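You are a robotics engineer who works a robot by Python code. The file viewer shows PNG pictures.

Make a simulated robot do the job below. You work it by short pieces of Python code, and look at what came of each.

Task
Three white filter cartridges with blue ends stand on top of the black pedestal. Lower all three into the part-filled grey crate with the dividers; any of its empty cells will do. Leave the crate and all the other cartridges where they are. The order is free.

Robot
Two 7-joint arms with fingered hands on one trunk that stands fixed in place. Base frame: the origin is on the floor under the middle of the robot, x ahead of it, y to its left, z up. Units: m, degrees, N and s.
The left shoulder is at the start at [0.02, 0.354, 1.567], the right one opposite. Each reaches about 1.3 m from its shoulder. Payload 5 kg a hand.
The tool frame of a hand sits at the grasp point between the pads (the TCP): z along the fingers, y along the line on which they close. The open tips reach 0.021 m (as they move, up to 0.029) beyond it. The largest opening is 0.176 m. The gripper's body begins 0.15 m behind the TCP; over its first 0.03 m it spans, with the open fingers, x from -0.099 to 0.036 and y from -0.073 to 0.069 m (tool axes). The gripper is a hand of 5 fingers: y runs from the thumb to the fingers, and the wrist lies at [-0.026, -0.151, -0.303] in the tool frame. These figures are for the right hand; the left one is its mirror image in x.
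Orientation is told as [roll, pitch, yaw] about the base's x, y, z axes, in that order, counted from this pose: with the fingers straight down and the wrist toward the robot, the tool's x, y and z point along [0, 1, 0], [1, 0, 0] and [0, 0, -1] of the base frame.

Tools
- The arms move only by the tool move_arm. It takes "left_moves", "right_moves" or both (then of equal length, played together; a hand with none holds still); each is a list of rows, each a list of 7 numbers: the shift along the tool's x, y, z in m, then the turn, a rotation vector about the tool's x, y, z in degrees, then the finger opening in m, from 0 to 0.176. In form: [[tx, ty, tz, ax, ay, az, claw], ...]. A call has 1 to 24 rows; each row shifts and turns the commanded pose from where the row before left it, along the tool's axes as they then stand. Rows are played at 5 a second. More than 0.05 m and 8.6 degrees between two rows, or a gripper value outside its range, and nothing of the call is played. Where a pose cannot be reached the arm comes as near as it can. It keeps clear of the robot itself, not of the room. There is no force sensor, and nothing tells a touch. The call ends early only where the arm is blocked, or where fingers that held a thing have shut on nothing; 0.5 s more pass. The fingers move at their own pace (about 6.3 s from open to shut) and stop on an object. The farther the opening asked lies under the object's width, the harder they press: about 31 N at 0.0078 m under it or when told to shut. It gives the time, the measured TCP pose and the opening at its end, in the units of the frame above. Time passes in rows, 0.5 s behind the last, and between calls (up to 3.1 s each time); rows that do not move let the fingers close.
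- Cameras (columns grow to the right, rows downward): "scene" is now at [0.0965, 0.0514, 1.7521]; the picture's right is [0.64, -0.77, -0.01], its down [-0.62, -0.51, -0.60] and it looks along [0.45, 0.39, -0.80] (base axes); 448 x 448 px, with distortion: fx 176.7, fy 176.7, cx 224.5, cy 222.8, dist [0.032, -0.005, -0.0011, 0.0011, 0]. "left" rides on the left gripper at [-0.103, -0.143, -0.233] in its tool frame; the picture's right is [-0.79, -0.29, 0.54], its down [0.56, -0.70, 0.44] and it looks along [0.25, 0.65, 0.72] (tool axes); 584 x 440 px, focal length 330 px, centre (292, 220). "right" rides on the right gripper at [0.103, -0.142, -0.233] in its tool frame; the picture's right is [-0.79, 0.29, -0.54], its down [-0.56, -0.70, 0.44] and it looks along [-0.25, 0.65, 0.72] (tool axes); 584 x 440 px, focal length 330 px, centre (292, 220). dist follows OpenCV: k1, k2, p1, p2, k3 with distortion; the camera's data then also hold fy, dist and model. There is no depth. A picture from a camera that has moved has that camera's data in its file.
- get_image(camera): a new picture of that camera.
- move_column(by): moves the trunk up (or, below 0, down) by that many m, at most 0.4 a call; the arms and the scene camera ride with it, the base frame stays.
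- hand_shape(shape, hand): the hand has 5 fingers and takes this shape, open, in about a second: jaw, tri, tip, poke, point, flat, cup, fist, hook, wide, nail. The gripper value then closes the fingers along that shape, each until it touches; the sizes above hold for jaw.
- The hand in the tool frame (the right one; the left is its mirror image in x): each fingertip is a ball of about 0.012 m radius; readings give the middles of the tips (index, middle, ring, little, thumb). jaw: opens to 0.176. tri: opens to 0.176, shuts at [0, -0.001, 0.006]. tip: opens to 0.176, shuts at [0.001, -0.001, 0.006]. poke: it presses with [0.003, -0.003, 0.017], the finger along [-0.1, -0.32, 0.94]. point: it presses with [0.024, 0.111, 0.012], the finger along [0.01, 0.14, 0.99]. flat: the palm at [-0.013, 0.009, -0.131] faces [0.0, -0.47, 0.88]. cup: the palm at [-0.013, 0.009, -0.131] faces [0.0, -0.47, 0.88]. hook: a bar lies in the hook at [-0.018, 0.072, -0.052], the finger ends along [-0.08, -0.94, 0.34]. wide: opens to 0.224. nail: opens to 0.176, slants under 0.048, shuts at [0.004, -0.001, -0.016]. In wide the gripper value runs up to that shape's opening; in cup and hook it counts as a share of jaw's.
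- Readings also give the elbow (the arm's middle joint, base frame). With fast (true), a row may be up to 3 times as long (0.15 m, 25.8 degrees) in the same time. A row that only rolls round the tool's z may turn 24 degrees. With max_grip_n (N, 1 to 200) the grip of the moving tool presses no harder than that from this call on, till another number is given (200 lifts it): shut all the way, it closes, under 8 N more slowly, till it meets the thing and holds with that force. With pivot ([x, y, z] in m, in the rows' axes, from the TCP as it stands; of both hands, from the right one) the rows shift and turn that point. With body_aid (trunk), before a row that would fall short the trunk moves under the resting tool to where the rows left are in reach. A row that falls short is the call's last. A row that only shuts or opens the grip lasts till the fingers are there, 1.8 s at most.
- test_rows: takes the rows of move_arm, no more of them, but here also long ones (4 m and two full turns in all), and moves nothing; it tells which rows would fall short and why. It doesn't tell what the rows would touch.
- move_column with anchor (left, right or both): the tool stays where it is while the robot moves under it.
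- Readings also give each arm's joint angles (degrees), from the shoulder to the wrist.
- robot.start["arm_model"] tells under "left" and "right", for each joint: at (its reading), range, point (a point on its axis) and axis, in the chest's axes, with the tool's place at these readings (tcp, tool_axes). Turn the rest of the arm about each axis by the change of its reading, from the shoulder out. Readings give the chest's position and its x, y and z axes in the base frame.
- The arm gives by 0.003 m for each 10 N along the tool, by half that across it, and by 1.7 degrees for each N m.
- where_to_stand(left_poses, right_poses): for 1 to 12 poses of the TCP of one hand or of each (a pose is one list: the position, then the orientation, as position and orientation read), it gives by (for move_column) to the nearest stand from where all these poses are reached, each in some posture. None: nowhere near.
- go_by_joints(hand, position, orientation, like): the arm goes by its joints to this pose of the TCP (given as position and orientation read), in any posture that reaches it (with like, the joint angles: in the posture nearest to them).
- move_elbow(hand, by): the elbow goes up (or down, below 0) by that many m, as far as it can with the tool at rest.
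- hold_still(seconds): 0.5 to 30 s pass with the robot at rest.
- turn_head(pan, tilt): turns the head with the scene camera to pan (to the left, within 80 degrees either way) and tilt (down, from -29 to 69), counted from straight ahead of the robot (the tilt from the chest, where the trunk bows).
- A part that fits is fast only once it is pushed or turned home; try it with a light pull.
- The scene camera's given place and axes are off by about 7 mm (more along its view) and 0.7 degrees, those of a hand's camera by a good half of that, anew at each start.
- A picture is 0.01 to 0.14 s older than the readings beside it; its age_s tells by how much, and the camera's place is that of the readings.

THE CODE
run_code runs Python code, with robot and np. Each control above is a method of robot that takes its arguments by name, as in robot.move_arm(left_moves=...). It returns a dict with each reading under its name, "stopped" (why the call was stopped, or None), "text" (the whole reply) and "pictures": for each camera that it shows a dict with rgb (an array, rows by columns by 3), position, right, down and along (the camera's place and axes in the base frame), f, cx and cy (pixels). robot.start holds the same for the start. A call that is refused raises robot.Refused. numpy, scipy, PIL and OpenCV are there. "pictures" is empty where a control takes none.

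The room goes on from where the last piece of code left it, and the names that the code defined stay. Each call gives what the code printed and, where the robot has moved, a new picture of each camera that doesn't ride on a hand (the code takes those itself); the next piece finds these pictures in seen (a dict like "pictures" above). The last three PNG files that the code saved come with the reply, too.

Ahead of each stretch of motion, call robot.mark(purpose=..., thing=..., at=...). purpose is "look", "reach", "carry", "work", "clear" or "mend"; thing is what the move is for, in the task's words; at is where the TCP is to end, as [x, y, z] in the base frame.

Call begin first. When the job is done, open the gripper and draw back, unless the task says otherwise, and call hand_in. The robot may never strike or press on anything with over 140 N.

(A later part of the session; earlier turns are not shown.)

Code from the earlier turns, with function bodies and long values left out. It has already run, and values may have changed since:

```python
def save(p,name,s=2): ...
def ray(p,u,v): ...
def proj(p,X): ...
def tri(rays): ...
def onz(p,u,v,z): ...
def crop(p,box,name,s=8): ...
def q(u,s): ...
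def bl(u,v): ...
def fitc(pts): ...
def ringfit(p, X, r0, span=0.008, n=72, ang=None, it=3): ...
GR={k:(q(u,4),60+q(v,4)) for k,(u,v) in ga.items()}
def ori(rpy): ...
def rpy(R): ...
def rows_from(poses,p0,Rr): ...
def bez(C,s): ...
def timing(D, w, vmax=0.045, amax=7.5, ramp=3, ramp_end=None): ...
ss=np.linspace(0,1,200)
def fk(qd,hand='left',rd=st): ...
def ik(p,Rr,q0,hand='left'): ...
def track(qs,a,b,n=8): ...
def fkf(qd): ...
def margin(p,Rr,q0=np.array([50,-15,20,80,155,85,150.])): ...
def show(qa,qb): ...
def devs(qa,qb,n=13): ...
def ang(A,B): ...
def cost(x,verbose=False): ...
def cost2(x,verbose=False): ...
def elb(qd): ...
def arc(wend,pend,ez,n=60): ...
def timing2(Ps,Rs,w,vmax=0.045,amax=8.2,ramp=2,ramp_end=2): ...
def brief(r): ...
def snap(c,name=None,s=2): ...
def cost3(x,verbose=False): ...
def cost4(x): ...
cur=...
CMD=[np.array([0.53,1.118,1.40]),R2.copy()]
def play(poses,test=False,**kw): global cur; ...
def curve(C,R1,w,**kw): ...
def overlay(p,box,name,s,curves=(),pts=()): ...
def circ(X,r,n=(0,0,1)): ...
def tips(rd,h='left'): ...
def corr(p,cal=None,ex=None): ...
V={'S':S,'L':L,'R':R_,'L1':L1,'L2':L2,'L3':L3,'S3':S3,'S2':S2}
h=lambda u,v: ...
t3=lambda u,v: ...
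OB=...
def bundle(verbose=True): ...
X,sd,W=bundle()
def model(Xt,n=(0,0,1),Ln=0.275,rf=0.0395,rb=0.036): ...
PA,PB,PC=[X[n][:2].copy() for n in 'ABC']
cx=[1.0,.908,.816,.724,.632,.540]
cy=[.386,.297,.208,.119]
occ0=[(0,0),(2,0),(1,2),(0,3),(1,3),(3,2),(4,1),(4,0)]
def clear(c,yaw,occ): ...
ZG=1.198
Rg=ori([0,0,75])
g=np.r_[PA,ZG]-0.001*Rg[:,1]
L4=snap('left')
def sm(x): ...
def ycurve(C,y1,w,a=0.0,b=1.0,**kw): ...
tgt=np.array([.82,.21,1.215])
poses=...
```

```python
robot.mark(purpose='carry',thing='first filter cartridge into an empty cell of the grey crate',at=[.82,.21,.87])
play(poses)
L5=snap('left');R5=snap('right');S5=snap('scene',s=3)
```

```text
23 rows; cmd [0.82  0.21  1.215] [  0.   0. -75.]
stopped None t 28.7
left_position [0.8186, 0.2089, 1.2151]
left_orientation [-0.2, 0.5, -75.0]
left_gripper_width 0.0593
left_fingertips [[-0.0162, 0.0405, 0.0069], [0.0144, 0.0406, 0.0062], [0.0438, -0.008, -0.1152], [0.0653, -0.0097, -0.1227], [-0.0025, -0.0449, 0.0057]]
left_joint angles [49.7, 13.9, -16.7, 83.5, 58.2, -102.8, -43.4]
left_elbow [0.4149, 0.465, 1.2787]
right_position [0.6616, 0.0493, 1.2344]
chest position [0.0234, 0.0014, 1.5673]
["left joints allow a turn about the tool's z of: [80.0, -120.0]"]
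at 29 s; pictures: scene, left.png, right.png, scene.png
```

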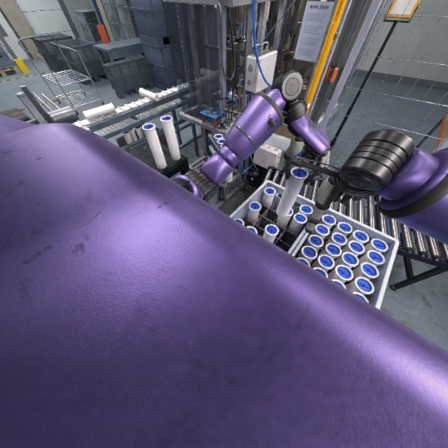

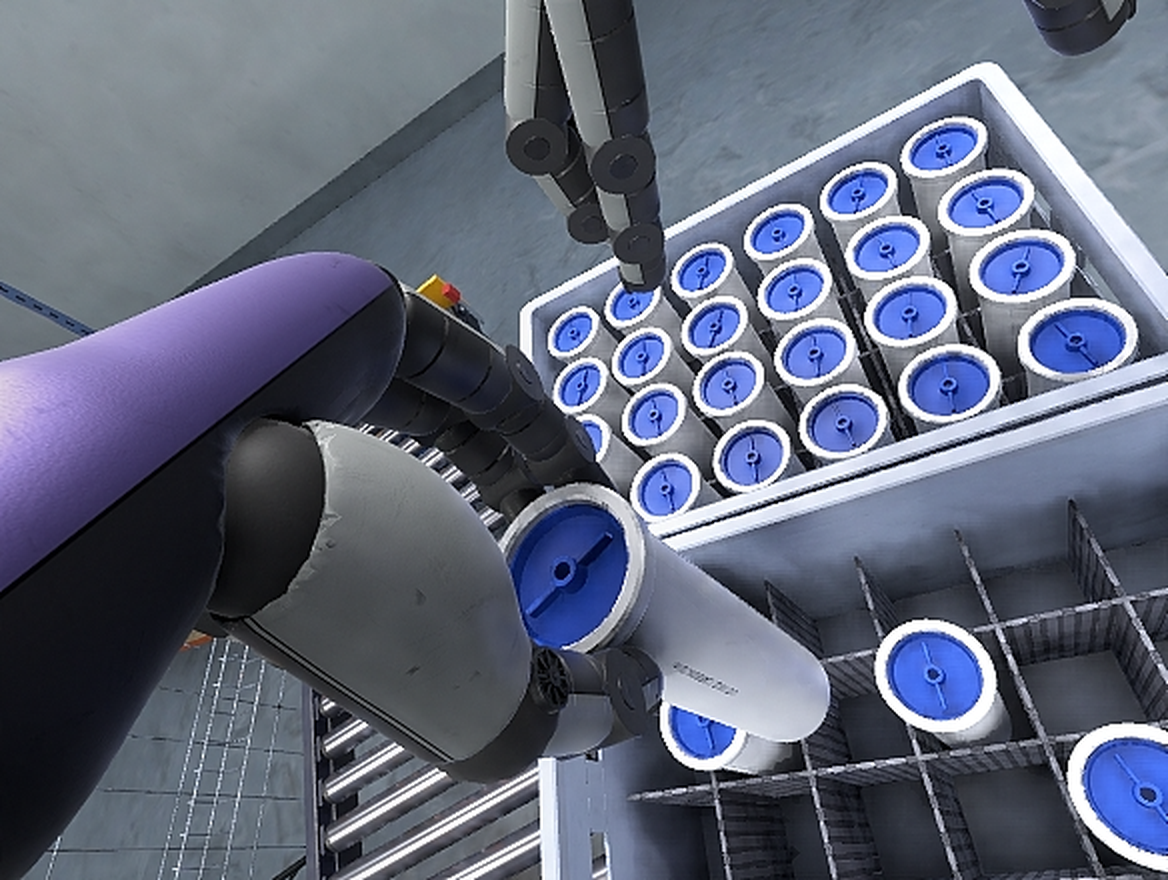

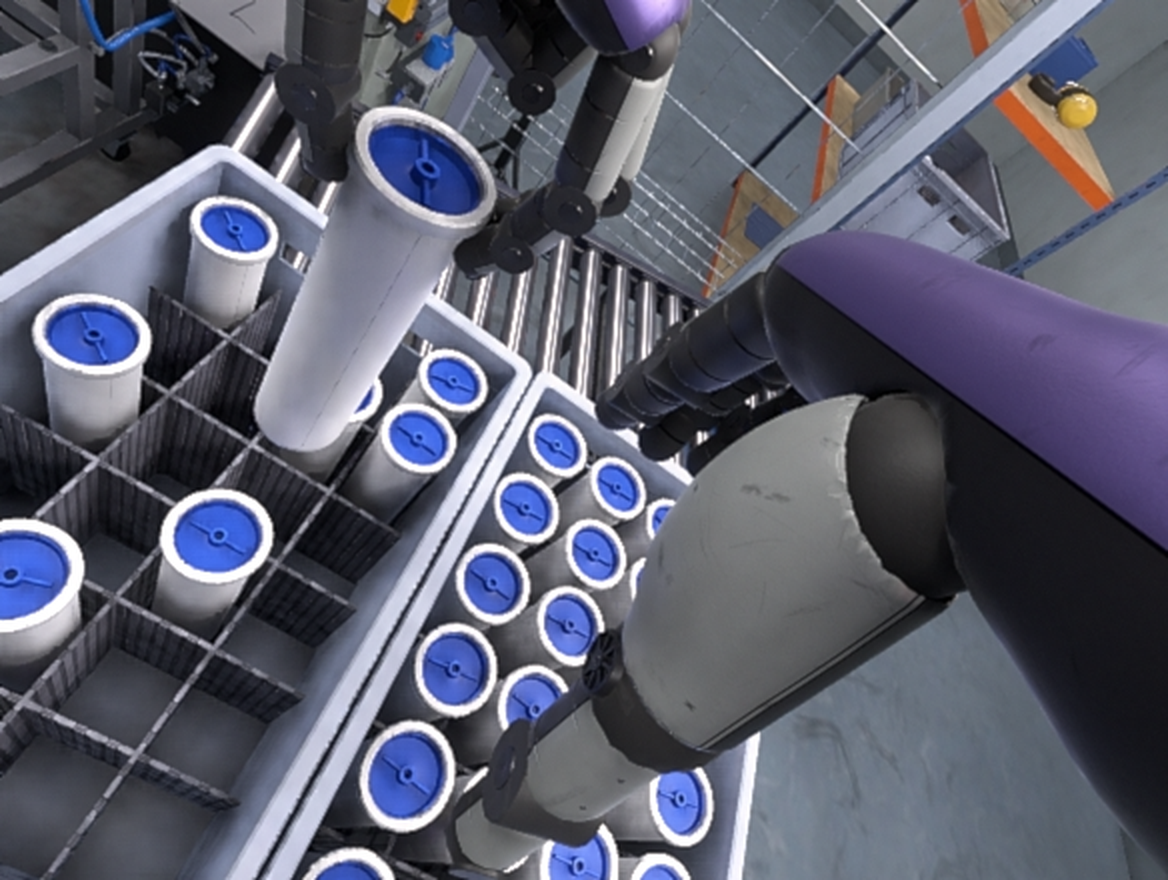

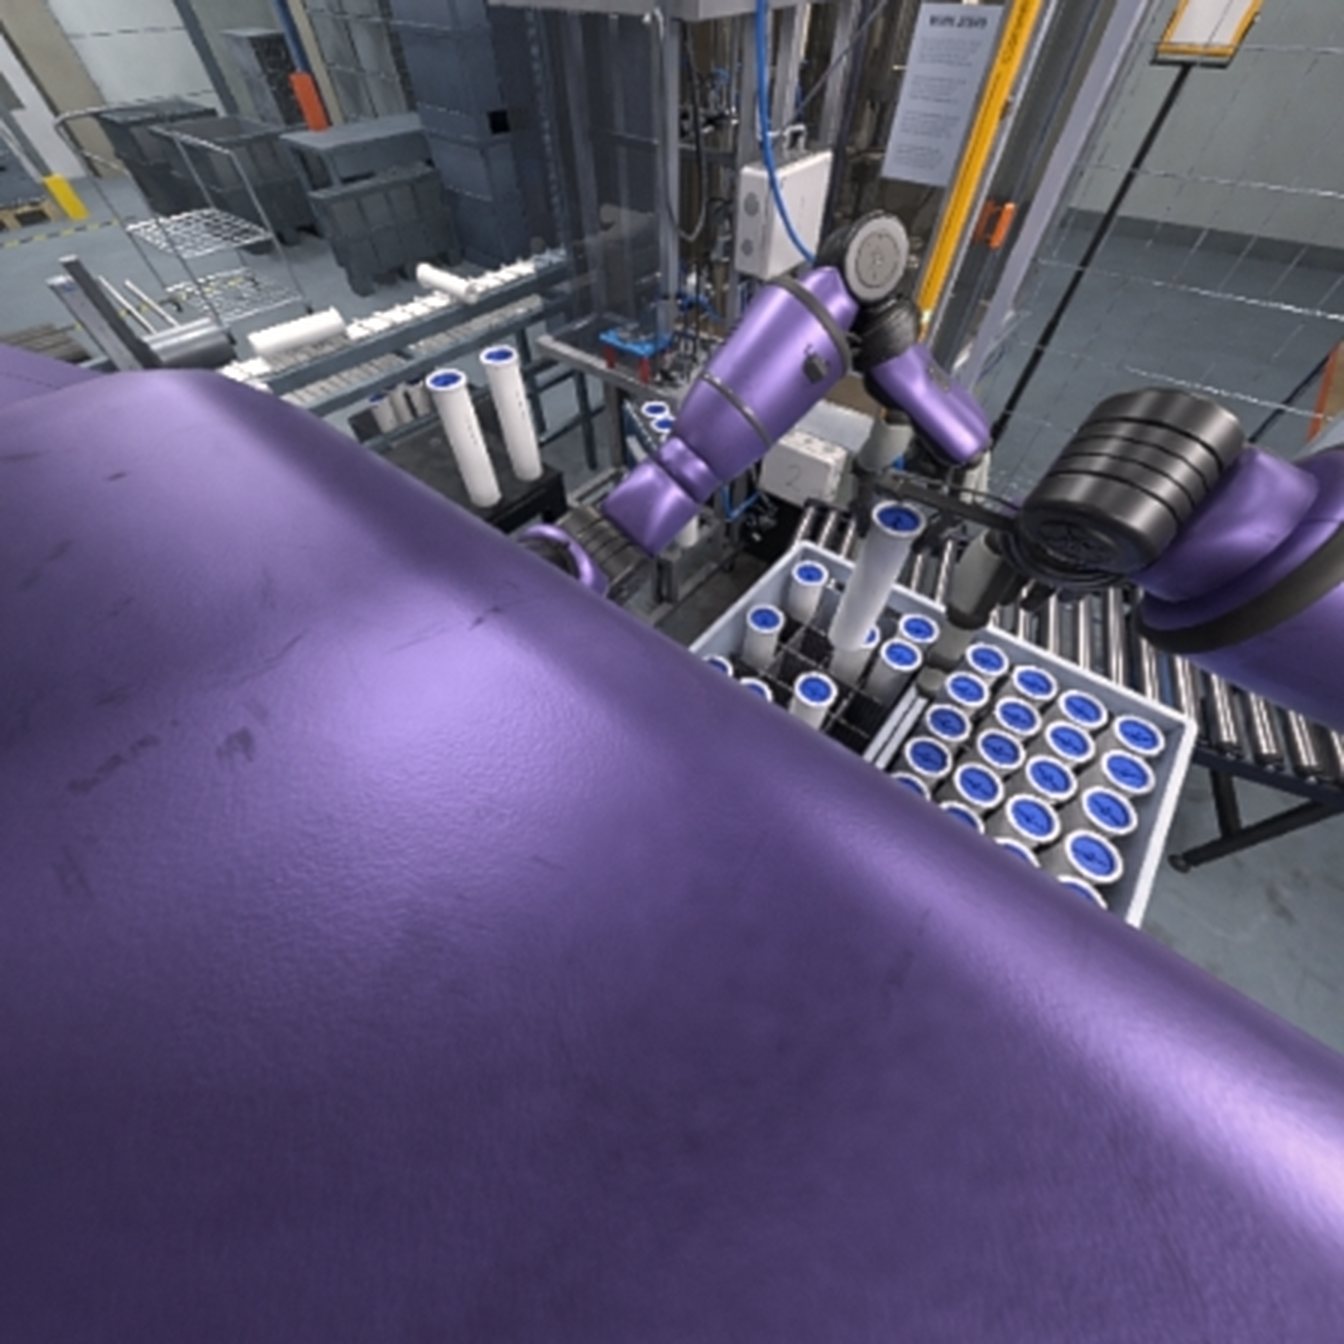

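```python
V.update({'L5':L5,'R5':R5,'S5':S5,'L4':L4})
for n,uv in {'c32':(933,674),'cf1':(666,488),'cf2':(752,457),'cf3':(843,423),'cg1':(654,414),'cg2':(728,384)}.items(): OB[n]['L5']=h(*uv)
OB['c41']={'L5':h(1148,793),'R':(q(25,4),220+q(269,4))};OB['cf4']={'L5':h(949,384),'R':h(408,774)}
OB['held']={'L5':h(564,570),'R5':h(426,168),'S5':t3(898,519)}
OB['B']['L4']=h(800,326);OB['C']['L4']=h(1061,59)
for k,uv in {(2,2):(811,775),(4,2):(1042,739),(4,3):(996,625),(5,3):(1123,598)}.items(): OB['g%d%d'%k]={'L5':h(*uv),'R':GR[k]}
X,sd,W=bundle()
for n in X:
    if n[0] in 'cghBC': print(n,X[n],sd[n])
zg=X['g22'][2]
for k,v in sorted(GR.items()): print(k,onz(W['R'],*v,zg))
for uv in [(714,788),(920,758)]: print(onz(W['L5'],*h(*uv),zg))
```

```text
S rms 0.17 []
L rms 0.39 [('pc', array([-1.3,  0.5]))]
R rms 0.22 []
L1 rms 0.3 []
L2 rms 0.31 []
L3 rms 0.31 []
S3 rms 0.19 []
S2 rms 0.11 []
L5 rms 0.22 []
R5 rms 0.17 []
S5 rms 0.14 []
L4 rms 0.21 []
fix L1 [-0.4 -1.1]
fix L1 [ 0.3 -0.8]
fix L1 [-0.7 -2.1]
scene [-0.8 -0.2  1.4] [-0.23  0.84  0.51]
left [ 2.8 -3.6 -2.8] [-0.19  0.01 -0.04]
right [-0.   1.2 -0.4] [-0.21 -0.25 -0.06]
B [0.6778 1.132  1.218 ] [0.001  0.001  0.0011]
C [0.8181 1.1321 1.218 ] [0.0018 0.0012 0.0012]
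c00 [0.9966 0.3828 0.8912] [0.0035 0.0016 0.0048]
c20 [0.8155 0.3863 0.8912] [0.0022 0.0016 0.0048]
c12 [0.9076 0.2084 0.8912] [0.0028 0.0016 0.0048]
c03 [0.9961 0.1201 0.8912] [0.0034 0.0022 0.0048]
c13 [0.9068 0.1175 0.8912] [0.0028 0.002  0.0048]
c32 [0.7227 0.2093 0.8912] [0.0015 0.0013 0.0048]
cf0 [ 1.0042 -0.0201  0.8912] [0.0035 0.003  0.0048]
cf1 [ 0.906  -0.0169  0.8913] [0.0026 0.0028 0.0048]
cf2 [ 0.8109 -0.017   0.8912] [0.002  0.0028 0.0048]
cf3 [ 0.7214 -0.0184  0.8911] [0.0015 0.0027 0.0048]
cg0 [ 1.0032 -0.1116  0.8912] [0.0035 0.0037 0.0048]
cg1 [ 0.9052 -0.1119  0.8913] [0.0026 0.0035 0.0048]
cg2 [ 0.8158 -0.1114  0.8912] [0.0021 0.0035 0.0048]
c41 [0.6313 0.298  0.8912] [0.0012 0.0012 0.0048]
cf4 [ 0.6299 -0.0183  0.8912] [0.0014 0.0027 0.0048]
held [0.8178 0.2088 1.237 ] [0.0019 0.0012 0.0024]
g22 [0.8561 0.2518 0.7885] [0.0026 0.0013 0.0064]
g42 [0.671  0.2518 0.7885] [0.0015 0.0013 0.0064]
g43 [0.6696 0.1609 0.7885] [0.0015 0.0017 0.0064]
g53 [0.5766 0.162  0.7885] [0.0015 0.0017 0.0064]
(1, 1) [0.9521 0.3404 0.7885]
(2, 1) [0.8563 0.3419 0.7885]
(2, 2) [0.8567 0.2513 0.7885]
(2, 3) [0.8583 0.1596 0.7885]
(3, 1) [0.7647 0.3426 0.7885]
(3, 3) [0.7622 0.1618 0.7885]
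(4, 2) [0.6704 0.2528 0.7885]
(4, 3) [0.67   0.1607 0.7885]
(5, 2) [0.5784 0.2534 0.7885]
(5, 3) [0.5762 0.1624 0.7885]
[0.9496 0.2508 0.7885]
[0.7626 0.2516 0.7885]
at 29 s; pictures: none, as the robot has not moved
```

```python
def farside(p,Xc,half=115):
    a0=np.arctan2(*(Xc-p['position'])[1::-1]);return a0+np.radians(np.linspace(-half,half,80))
for v,ns in [('L3','AB'),('L4','B'),('L5',['c32','cf4','cf3','cf2','cg2']),('R',['c32','c20','cf4','cf3']),('R5',['held'])]:
    for n in ns:
        Xc=X[n]+[0,0,.001];Y,r,e=ringfit(W[v],Xc,0.0395,span=0.004,ang=farside(W[v],Xc,100));print(v,n,(Y-Xc).round(4),round(r,5),round(e,5))
Rm=ori(cur['left_orientation']);pm=np.array(cur['left_position'])
print('hub in tool',Rm.T@(X['held']-pm))
gx=[1.045,.951,.8565,.763,.670,.577,.484];gy=[.432,.342,.2515,.161,.071]
grid=[np.array([[x,gy[0],zg],[x,gy[-1],zg]]) for x in gx[1:-1]]+[np.array([[gx[0],y,zg],[gx[-1],y,zg]]) for y in gy[1:-1]]
cs=model(X['held']+[0,0,.001])
overlay(W['L5'],(230,220,584,440),'a.png',4,cs+grid+[circ(X['c32']+[0,0,.001],.0395)])
overlay(W['R5'],(40,40,270,330),'b.png',4,cs+grid+[circ(X['c32']+[0,0,.001],.0395)])
```

```text
L3 A [0.0004 0.0011 0.    ] 0.0391 0.0002
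L3 B [0.0002 0.0002 0.    ] 0.03967 0.00011
L4 B [0.0004 0.0007 0.    ] 0.03959 0.0002
L5 c32 [ 0.0002 -0.0004  0.    ] 0.03977 0.00021
L5 cf4 [ 0.0003 -0.0013  0.    ] 0.03951 0.00031
L5 cf3 [ 0.0009 -0.0015  0.    ] 0.03966 0.00038
L5 cf2 [ 0.0011 -0.0019  0.    ] 0.0398 0.00031
L5 cg2 [ 0.0011 -0.002   0.    ] 0.03944 0.00047
R c32 [ 0.0001 -0.0004  0.    ] 0.03996 0.00021
R c20 [ 0.0019 -0.0002  0.    ] 0.03946 0.00021
R cf4 [ 0.0005 -0.0009  0.    ] 0.0397 0.00021
R cf3 [ 0.0011 -0.0011  0.    ] 0.03965 0.00023
R5 held [0.0031 0.0005 0.    ] 0.03851 0.00021
hub in tool [-0.0008 -0.0003 -0.0219]
at 29 s; pictures: a.png, b.png
```

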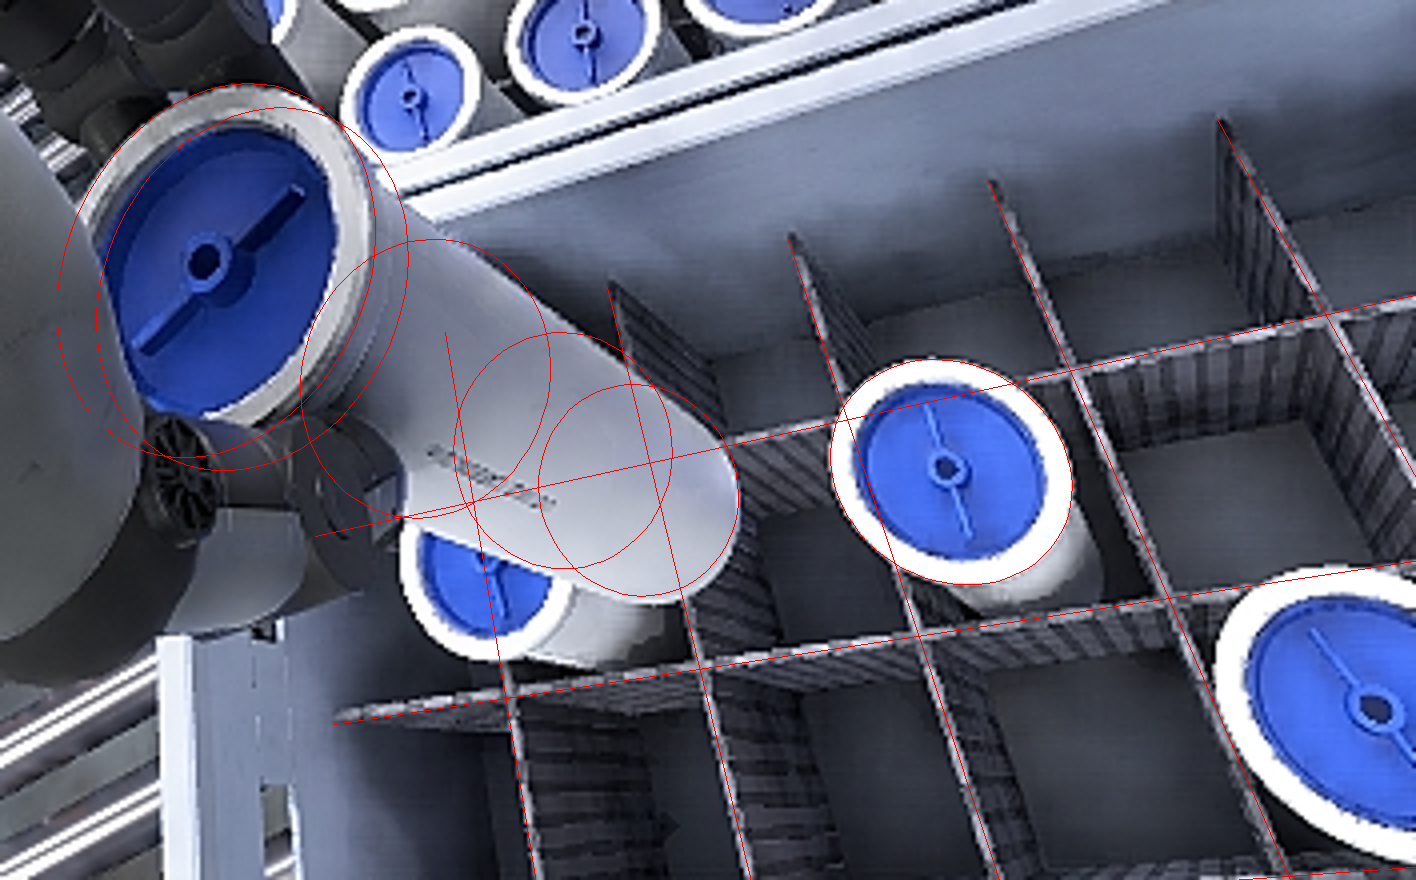

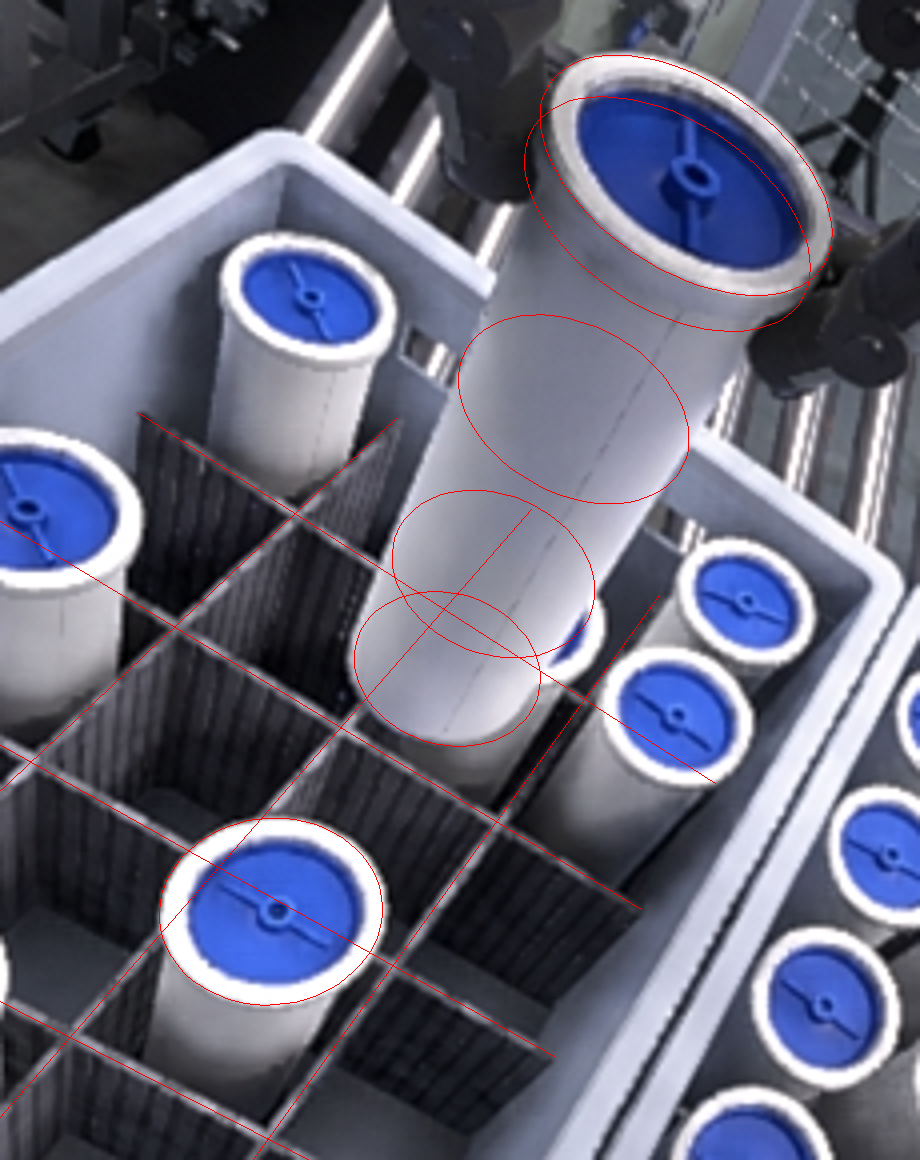

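```python
g=np.array([.8136,.206,.870])
robot.mark(purpose='carry',thing='first filter cartridge into an empty cell of the grey crate',at=g.tolist())
play(ycurve([g+[0,0,.31],g+[0,0,.28],g+[0,0,.22],g+[0,0,.15],g],-75,0.045,vmax=0.027,ramp=2,ramp_end=5))
L6=snap('left');R6=snap('right')
```

```text
17 rows; cmd [0.8136 0.206  0.87  ] [  0.   0. -75.]
stopped None t 33.3
left_position [0.8145, 0.2058, 0.8708]
left_orientation [0.0, -0.3, -75.0]
left_gripper_width 0.0594
left_fingertips [[-0.0162, 0.0405, 0.0069], [0.0163, 0.0413, 0.0061], [0.0438, -0.008, -0.1152], [0.0653, -0.0097, -0.1227], [0.0002, -0.045, 0.0049]]
left_joint angles [34.9, 11.7, -19.9, 63.8, 53.9, -77.1, -65.8]
left_elbow [0.3282, 0.444, 1.1819]
right_position [0.6614, 0.0491, 1.2344]
chest position [0.0232, 0.0012, 1.5675]
["left joints allow a turn about the tool's z of: [30.0, -130.0]"]
at 33 s; pictures: scene, left.png, right.png
```

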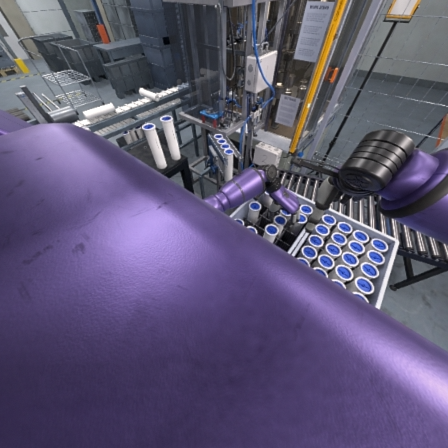

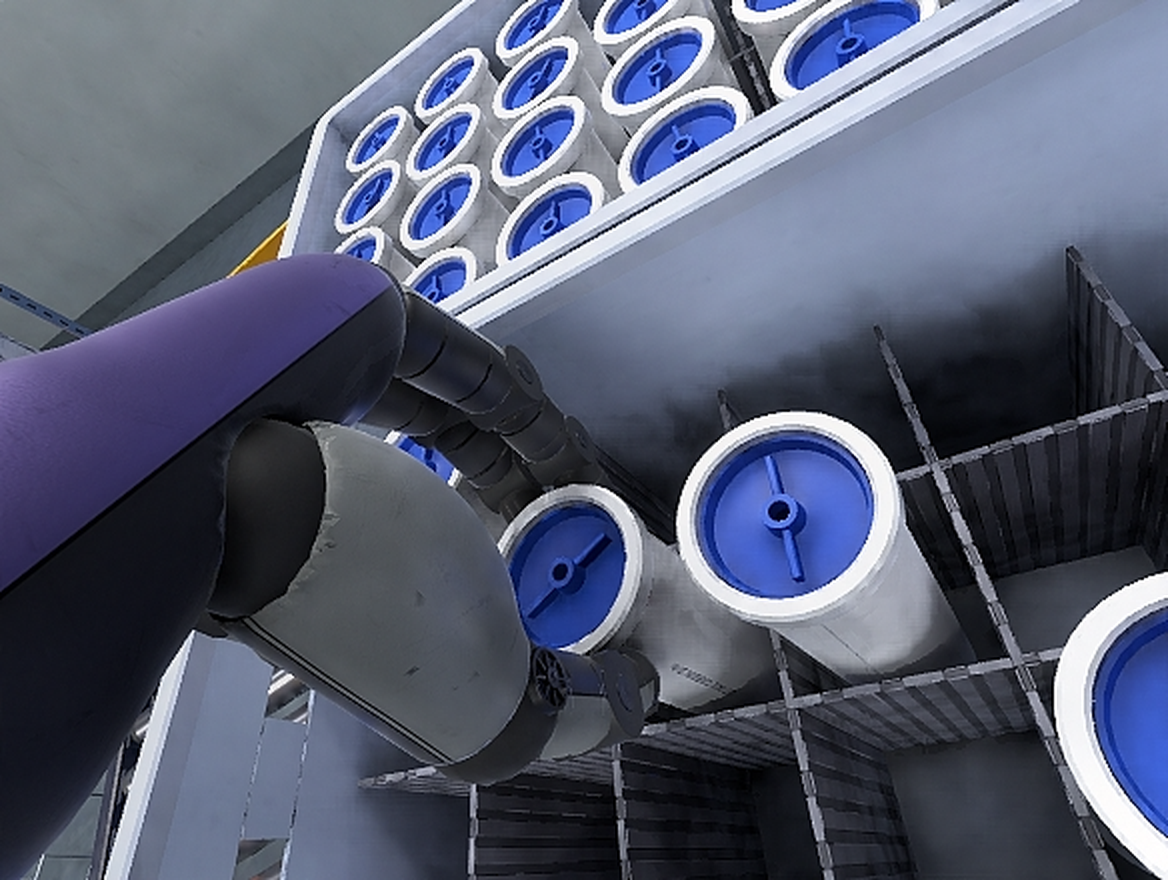

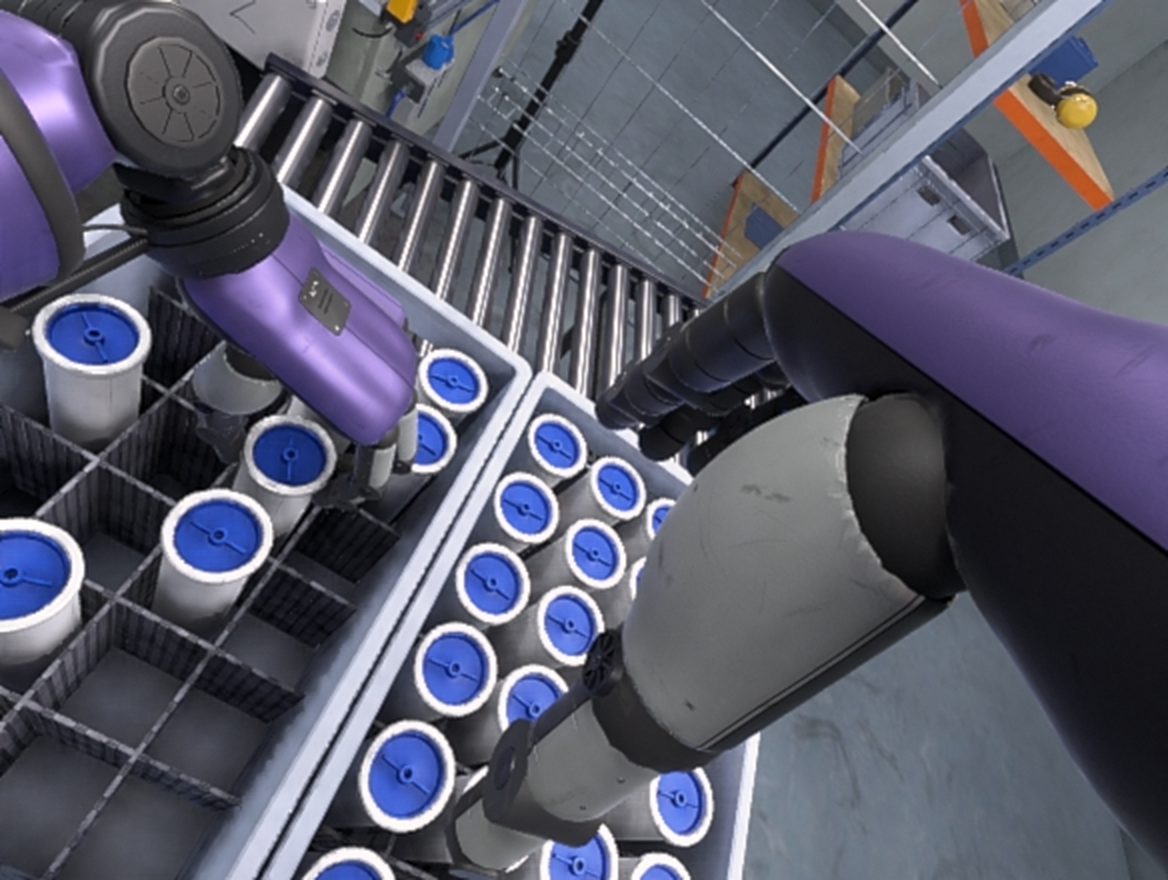

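```python
V.update({'L6':L6,'R6':R6})
for n,uv in {'c32':(780,511),'cf2':(549,226),'cf3':(683,144),'cf4':(848,44),'cg2':(541,147)}.items(): OB[n]['L6']=h(*uv)
OB['g43']['L6']=h(937,467);OB['g42']['L6']=h(1022,661)
OB['held6']={'L6':h(563,571),'R6':h(290,454)}
X,sd,W=bundle()
for n in ['B','C','c32','held6','g42','g43']: print(n,X[n],sd[n])
print(ori(cur['left_orientation']).T@(X['held6']-cur['left_position']))
```

```text
S rms 0.16 []
L rms 0.39 [('pc', array([-1.3,  0.5]))]
R rms 0.2 []
L1 rms 0.29 []
L2 rms 0.31 []
L3 rms 0.32 []
S3 rms 0.2 []
S2 rms 0.11 []
L5 rms 0.44 [('g42', array([1.7, 0.4]))]
R5 rms 0.15 []
S5 rms 0.12 []
L4 rms 0.21 []
L6 rms 0.54 [('cg2', array([-0.8, -1.7]))]
R6 rms 0.03 []
fix L1 [-0.5 -1.2]
fix L1 [ 0.3 -0.9]
fix L1 [-0.6 -2.3]
scene [-0.6 -0.4  2.4] [-0.25  0.8   0.53]
left [ 2.7 -3.3 -2.8] [-0.17  0.04 -0.02]
right [ 0.5  0.8 -0.3] [-0.26 -0.42 -0.14]
B [0.6777 1.1319 1.2178] [0.001  0.001  0.0011]
C [0.8181 1.1319 1.2178] [0.0018 0.0012 0.0012]
c32 [0.7218 0.2098 0.8913] [0.001  0.001  0.0017]
held6 [0.8143 0.2054 0.892 ] [0.0019 0.0014 0.0029]
g42 [0.6685 0.2528 0.7879] [0.001  0.001  0.0029]
g43 [0.6681 0.1617 0.7878] [0.001  0.0013 0.0029]
[-0.0003  0.0004 -0.0212]
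at 33 s; pictures: none, as the robot has not moved
```

```python
def release(name,dxy=(0,.015),up=.11):
    g=CMD[0].copy();e=g+[*dxy,up]
    robot.mark(purpose='clear',thing=name,at=e.tolist())
    return play([(g,CMD[1],0.088)]+ycurve([g+[0,0,.06],g+[0,0,.09],e],rpy(CMD[1])[2],0.088,vmax=0.035,ramp=1,ramp_end=0))
def toped(pc,yaw,name,test=False):
    e=np.r_[pc,1.275]-0.001*ori([0,0,yaw])[:,1];s=CMD[0]
    poses=ycurve([s+[0,.08,.14],e+[.03,-.35,.06],e+[0,-.06,.035],e],yaw,0.105,vmax=0.0495,amax=8.4,ramp=1)
    print([p.round(3).tolist() for p,_,_ in poses[-7:]])
    if not test: robot.mark(purpose='reach',thing=name,at=[float(e[0]),float(e[1]),ZG])
    return play(poses,test=test)
PB=X['B'][:2].copy();PC=X['C'][:2].copy()
if release('first filter cartridge') and not cur['stopped']:
    R7=snap('right')
    toped(PB,60,'second filter cartridge on the pedestal')
    L7=snap('left')
    overlay(corr(L7),(220,120,584,420),'a.png',3,model(np.r_[PB,1.219])+model(np.r_[PC,1.219]),[X['B'],X['C']])
```

```text
5 rows; cmd [0.8136 0.221  0.98  ] [  0.   0. -75.]
stopped None t 35.8
left_position [0.8129, 0.22, 0.9786]
left_orientation [0.4, -0.2, -74.9]
left_gripper_width 0.0879
left_fingertips [[-0.0153, 0.0563, 0.0067], [0.0147, 0.056, 0.0069], [0.0432, -0.0117, -0.0972], [0.063, -0.0149, -0.1081], [0.0003, -0.058, 0.0055]]
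left_joint angles [36.5, 14.7, -18.8, 75.0, 55.2, -85.5, -57.9]
left_elbow [0.3368, 0.4716, 1.1974]
right_position [0.6612, 0.0492, 1.2343]
chest position [0.023, 0.0013, 1.5674]
["left joints allow a turn about the tool's z of: [60.0, -130.0]"]
[[0.704, 0.891, 1.285], [0.697, 0.939, 1.291], [0.691, 0.987, 1.294], [0.685, 1.036, 1.294], [0.68, 1.085, 1.289], [0.678, 1.116, 1.282], [0.677, 1.131, 1.275]]
22 rows; cmd [0.6772 1.1311 1.275 ] [ 0.  0. 60.]
stopped None t 41.3
left_position [0.6758, 1.1293, 1.2736]
left_orientation [0.2, -0.2, 60.3]
left_gripper_width 0.1029
left_fingertips [[-0.0143, 0.0635, 0.0074], [0.0148, 0.0652, 0.0071], [0.0432, -0.0117, -0.0972], [0.063, -0.0149, -0.1081], [-0.001, -0.0663, 0.0056]]
left_joint angles [40.9, 51.9, 18.4, 65.3, 11.6, -87.4, 19.9]
left_elbow [0.2407, 0.7522, 1.362]
right_position [0.6613, 0.0491, 1.2345]
chest position [0.0229, 0.0013, 1.5675]
["left joints allow a turn about the tool's z of: [60.0, -60.0]"]
at 41 s; pictures: scene, right.png, left.png, a.png
```

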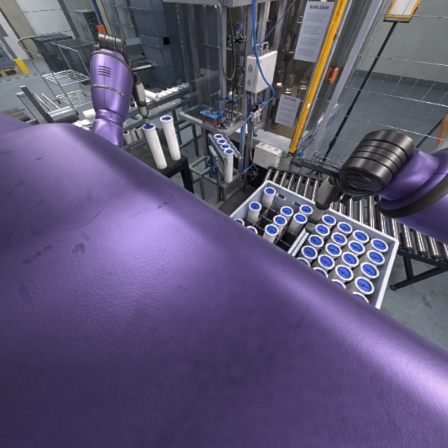

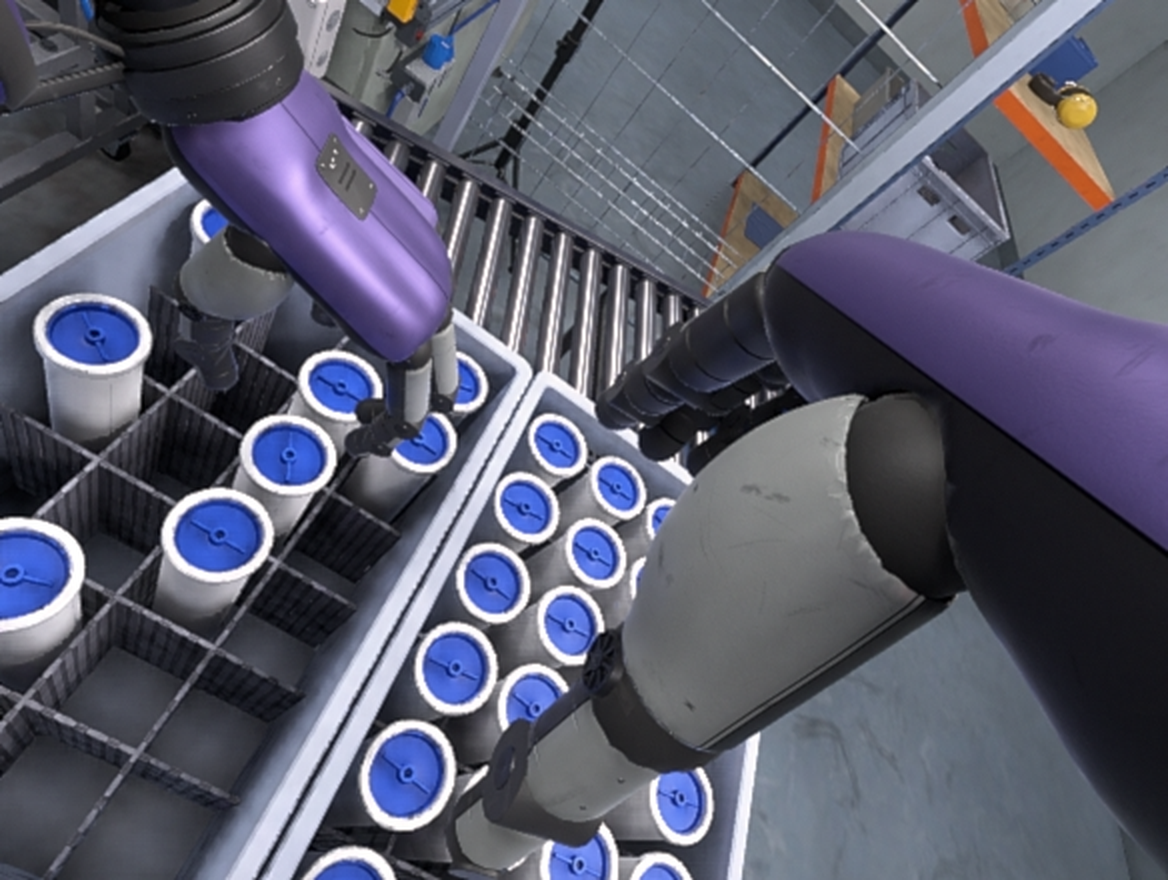

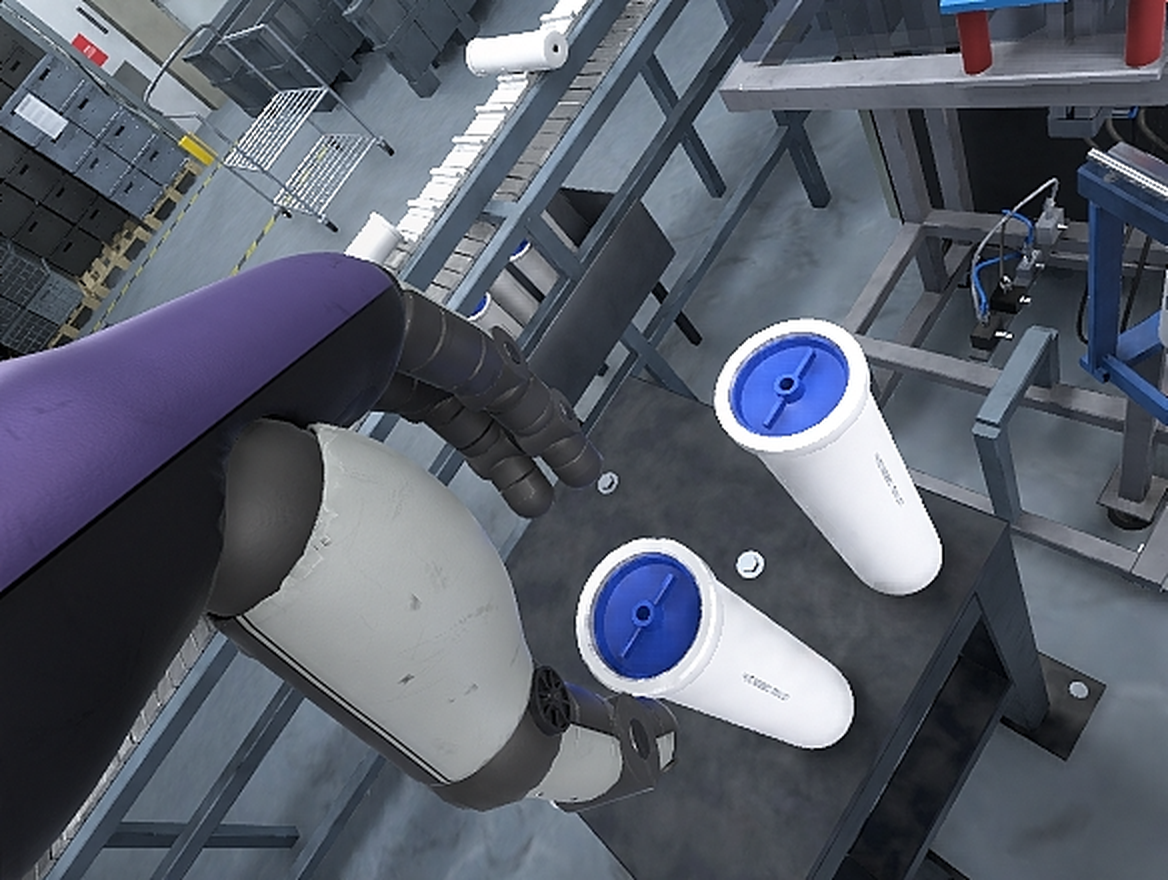

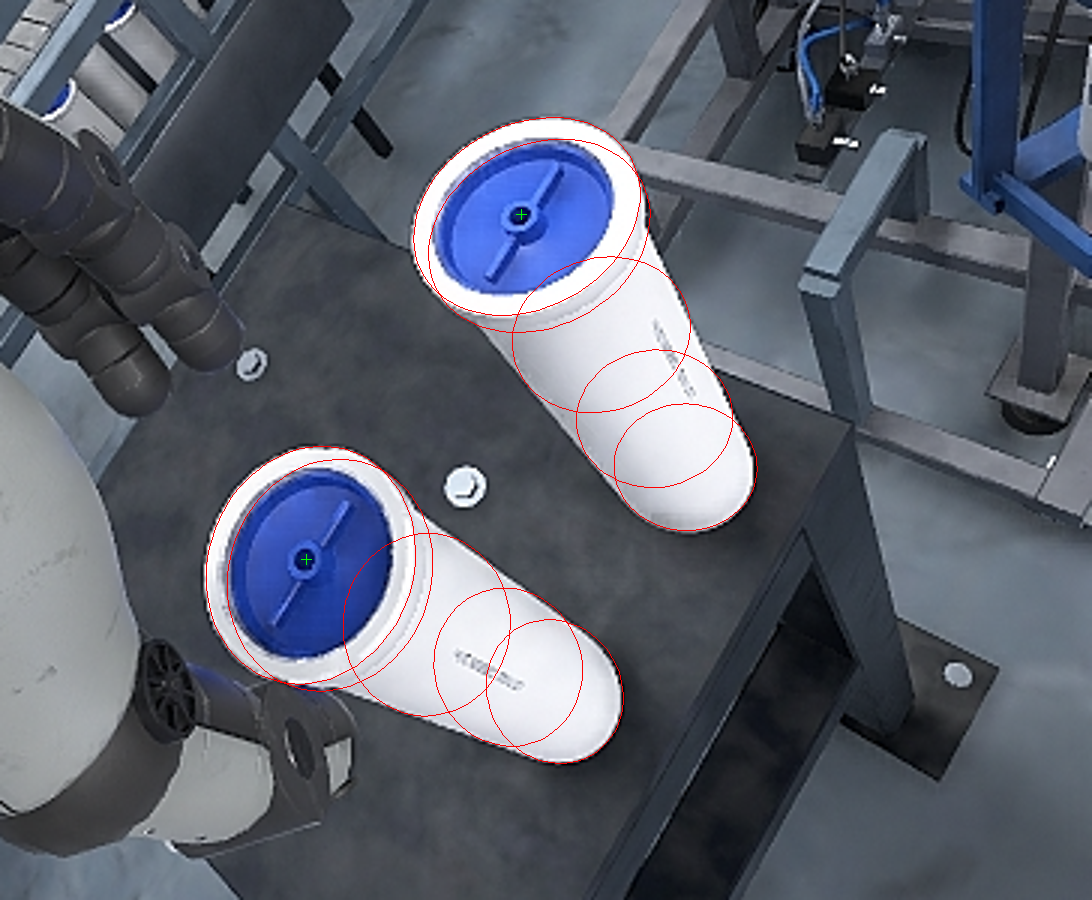

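```python
zp=X['pl'][2];print(X['pl'])
for uv in [(207,277),(297,140),(0,150)]: print(onz(W['L1'],*h(*uv),zp))
print('wheel',[onz(W['L1'],*h(126,87),z) for z in (1.25,1.27,1.29)])
for uv in [(1168,405),(1010,880)]: print(onz(W['L'],*h(*uv),zp))
print('rail',[onz(W['L'],*h(*uv),1.07) for uv in [(957,217),(920,350),(1168,335),(1165,180)]])
qc=np.array(cur['left_joint angles']);print(fk(qc)[2].round(3))
for P_,yaw in ((PB,60),(PC,60)):
    qq,e=ik(np.r_[P_,ZG],ori([0,0,yaw]),qc);print(qq.round(0),e,fk(qq)[2][2:6].round(3))
S7=snap('scene',s=3)
```

```text
[0.1824 0.9574 1.2358]
[0.1824 0.9568 1.2358]
[0.0408 0.9561 1.2358]
[0.1838 0.851  1.2358]
wheel [array([0.1103, 0.8714, 1.25  ]), array([0.1283, 0.8751, 1.27  ]), array([0.1464, 0.8788, 1.29  ])]
[0.1854 0.8644 1.2358]
[0.1119 0.9606 1.2358]
rail [array([0.4135, 0.7863, 1.07  ]), array([0.3457, 0.857 , 1.07  ]), array([0.2762, 0.772 , 1.07  ]), array([0.3525, 0.709 , 1.07  ])]
[[0.02  0.268 1.567]
 [0.02  0.354 1.567]
 [0.081 0.472 1.497]
 [0.242 0.754 1.363]
 [0.346 0.852 1.415]
 [0.557 1.01  1.584]
 [0.574 1.039 1.54 ]]
[ 38.  49.  18.  60.  11. -80.  21.] 0.0008309500689798646 [[0.081 0.468 1.49 ]
 [0.245 0.74  1.339]
 [0.353 0.841 1.37 ]
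 [0.58  1.014 1.501]]
[ 78.  43.   1.  10.  -6. -56.  21.] 1.0975691318139693 [[0.127 0.457 1.545]
 [0.383 0.697 1.529]
 [0.489 0.801 1.495]
 [0.719 1.013 1.5  ]]
at 41 s; pictures: scene.png
```

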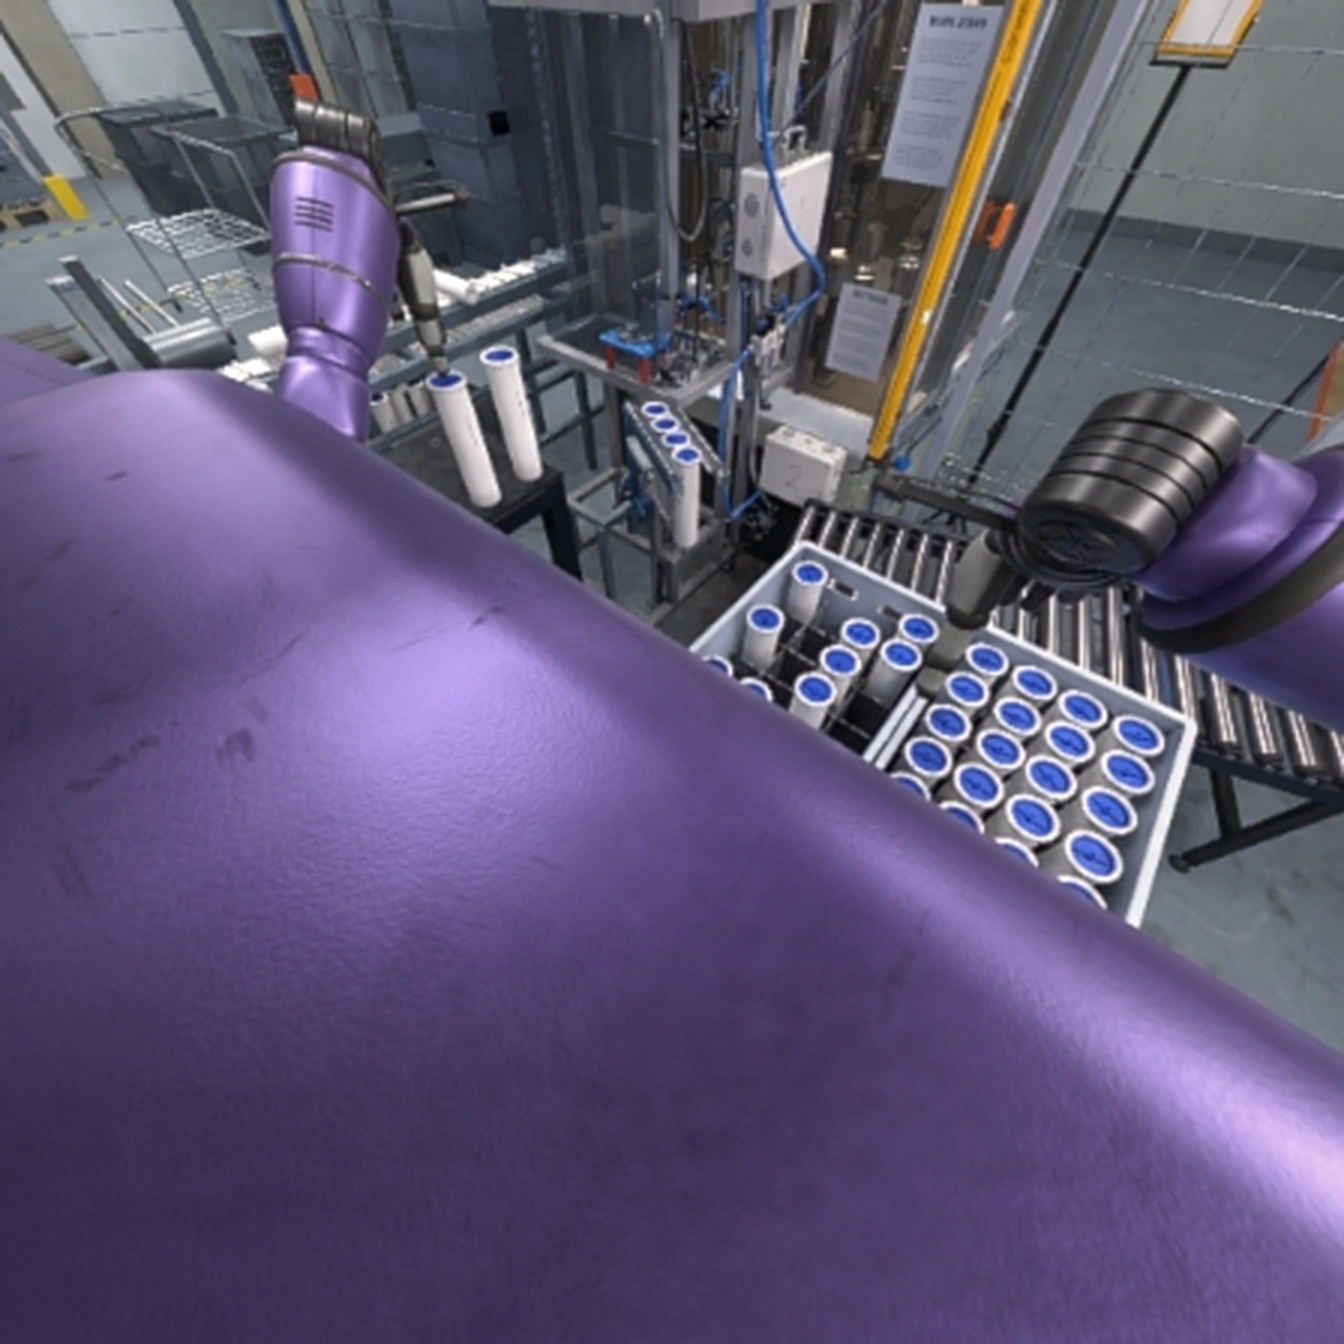

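```python
def grasp(pc,yaw,name,dz=0):
    Rg=ori([0,0,yaw]);g=np.r_[pc,ZG+dz]-0.0005*Rg[:,1]
    robot.mark(purpose='reach',thing=name,at=g.tolist())
    poses=curve([g+[0,0,.05],g],Rg,0.095,vmax=0.022,ramp=1,ramp_end=2)+[(g,Rg,0.045)]*2
    return play(poses)
grasp(PB,60,'second filter cartridge on the pedestal')
L8=snap('left')
overlay(corr(L8),(220,170,480,420),'a.png',4,model(np.r_[PB,1.219]),[X['B']])
tgt=np.array([.8095,.298,1.19])
poses=ycurve([(*PB,1.30),(.68,1.05,1.28),(.88,.80,1.27),(.85,.42,1.26),tgt+[0,.01,.06],tgt],0,0.045,a=0.05,b=0.97,vmax=0.049,amax=8.4)
for p,Rr,w in poses: print(p.round(3),rpy(Rr).round(0)[2],'toC',np.linalg.norm(p[:2]-PC).round(3))
play(poses,test=True)
```

```text
8 rows; cmd [0.6774 1.1315 1.198 ] [ 0.  0. 60.]
stopped None t 45.0
left_position [0.6769, 1.1306, 1.1982]
left_orientation [0.1, -0.1, 60.2]
left_gripper_width 0.0616
left_fingertips [[-0.0144, 0.0415, 0.0077], [0.0161, 0.043, 0.0063], [0.0439, -0.0087, -0.1144], [0.0647, -0.0098, -0.1228], [0.0004, -0.0443, 0.0056]]
left_joint angles [34.8, 49.6, 21.0, 64.6, 11.8, -81.9, 21.0]
left_elbow [0.2284, 0.7404, 1.3292]
right_position [0.6616, 0.0495, 1.2342]
chest position [0.0233, 0.0017, 1.5675]
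["left joints allow a turn about the tool's z of: [60.0, -60.0]"]
[0.678 1.131 1.214] 60.0 toC 0.14
[0.681 1.118 1.243] 60.0 toC 0.138
[0.695 1.078 1.264] 56.0 toC 0.134
[0.712 1.034 1.271] 53.0 toC 0.144
[0.729 0.988 1.273] 50.0 toC 0.169
[0.745 0.943 1.274] 46.0 toC 0.203
[0.759 0.897 1.273] 43.0 toC 0.242
[0.773 0.85  1.272] 39.0 toC 0.285
[0.785 0.804 1.271] 36.0 toC 0.33
[0.795 0.757 1.269] 32.0 toC 0.376
[0.804 0.71  1.267] 29.0 toC 0.423
[0.812 0.662 1.264] 26.0 toC 0.47
[0.818 0.614 1.262] 22.0 toC 0.518
[0.823 0.566 1.259] 19.0 toC 0.566
[0.826 0.518 1.255] 15.0 toC 0.614
[0.827 0.47  1.25 ] 12.0 toC 0.662
[0.826 0.423 1.245] 8.0 toC 0.709
[0.822 0.375 1.237] 5.0 toC 0.757
[0.816 0.329 1.223] 1.0 toC 0.803
[0.811 0.304 1.205] 0.0 toC 0.828
[0.81  0.298 1.19 ] 0.0 toC 0.834
21 every row is in reach
at 45 s; pictures: scene, left.png, a.png
```

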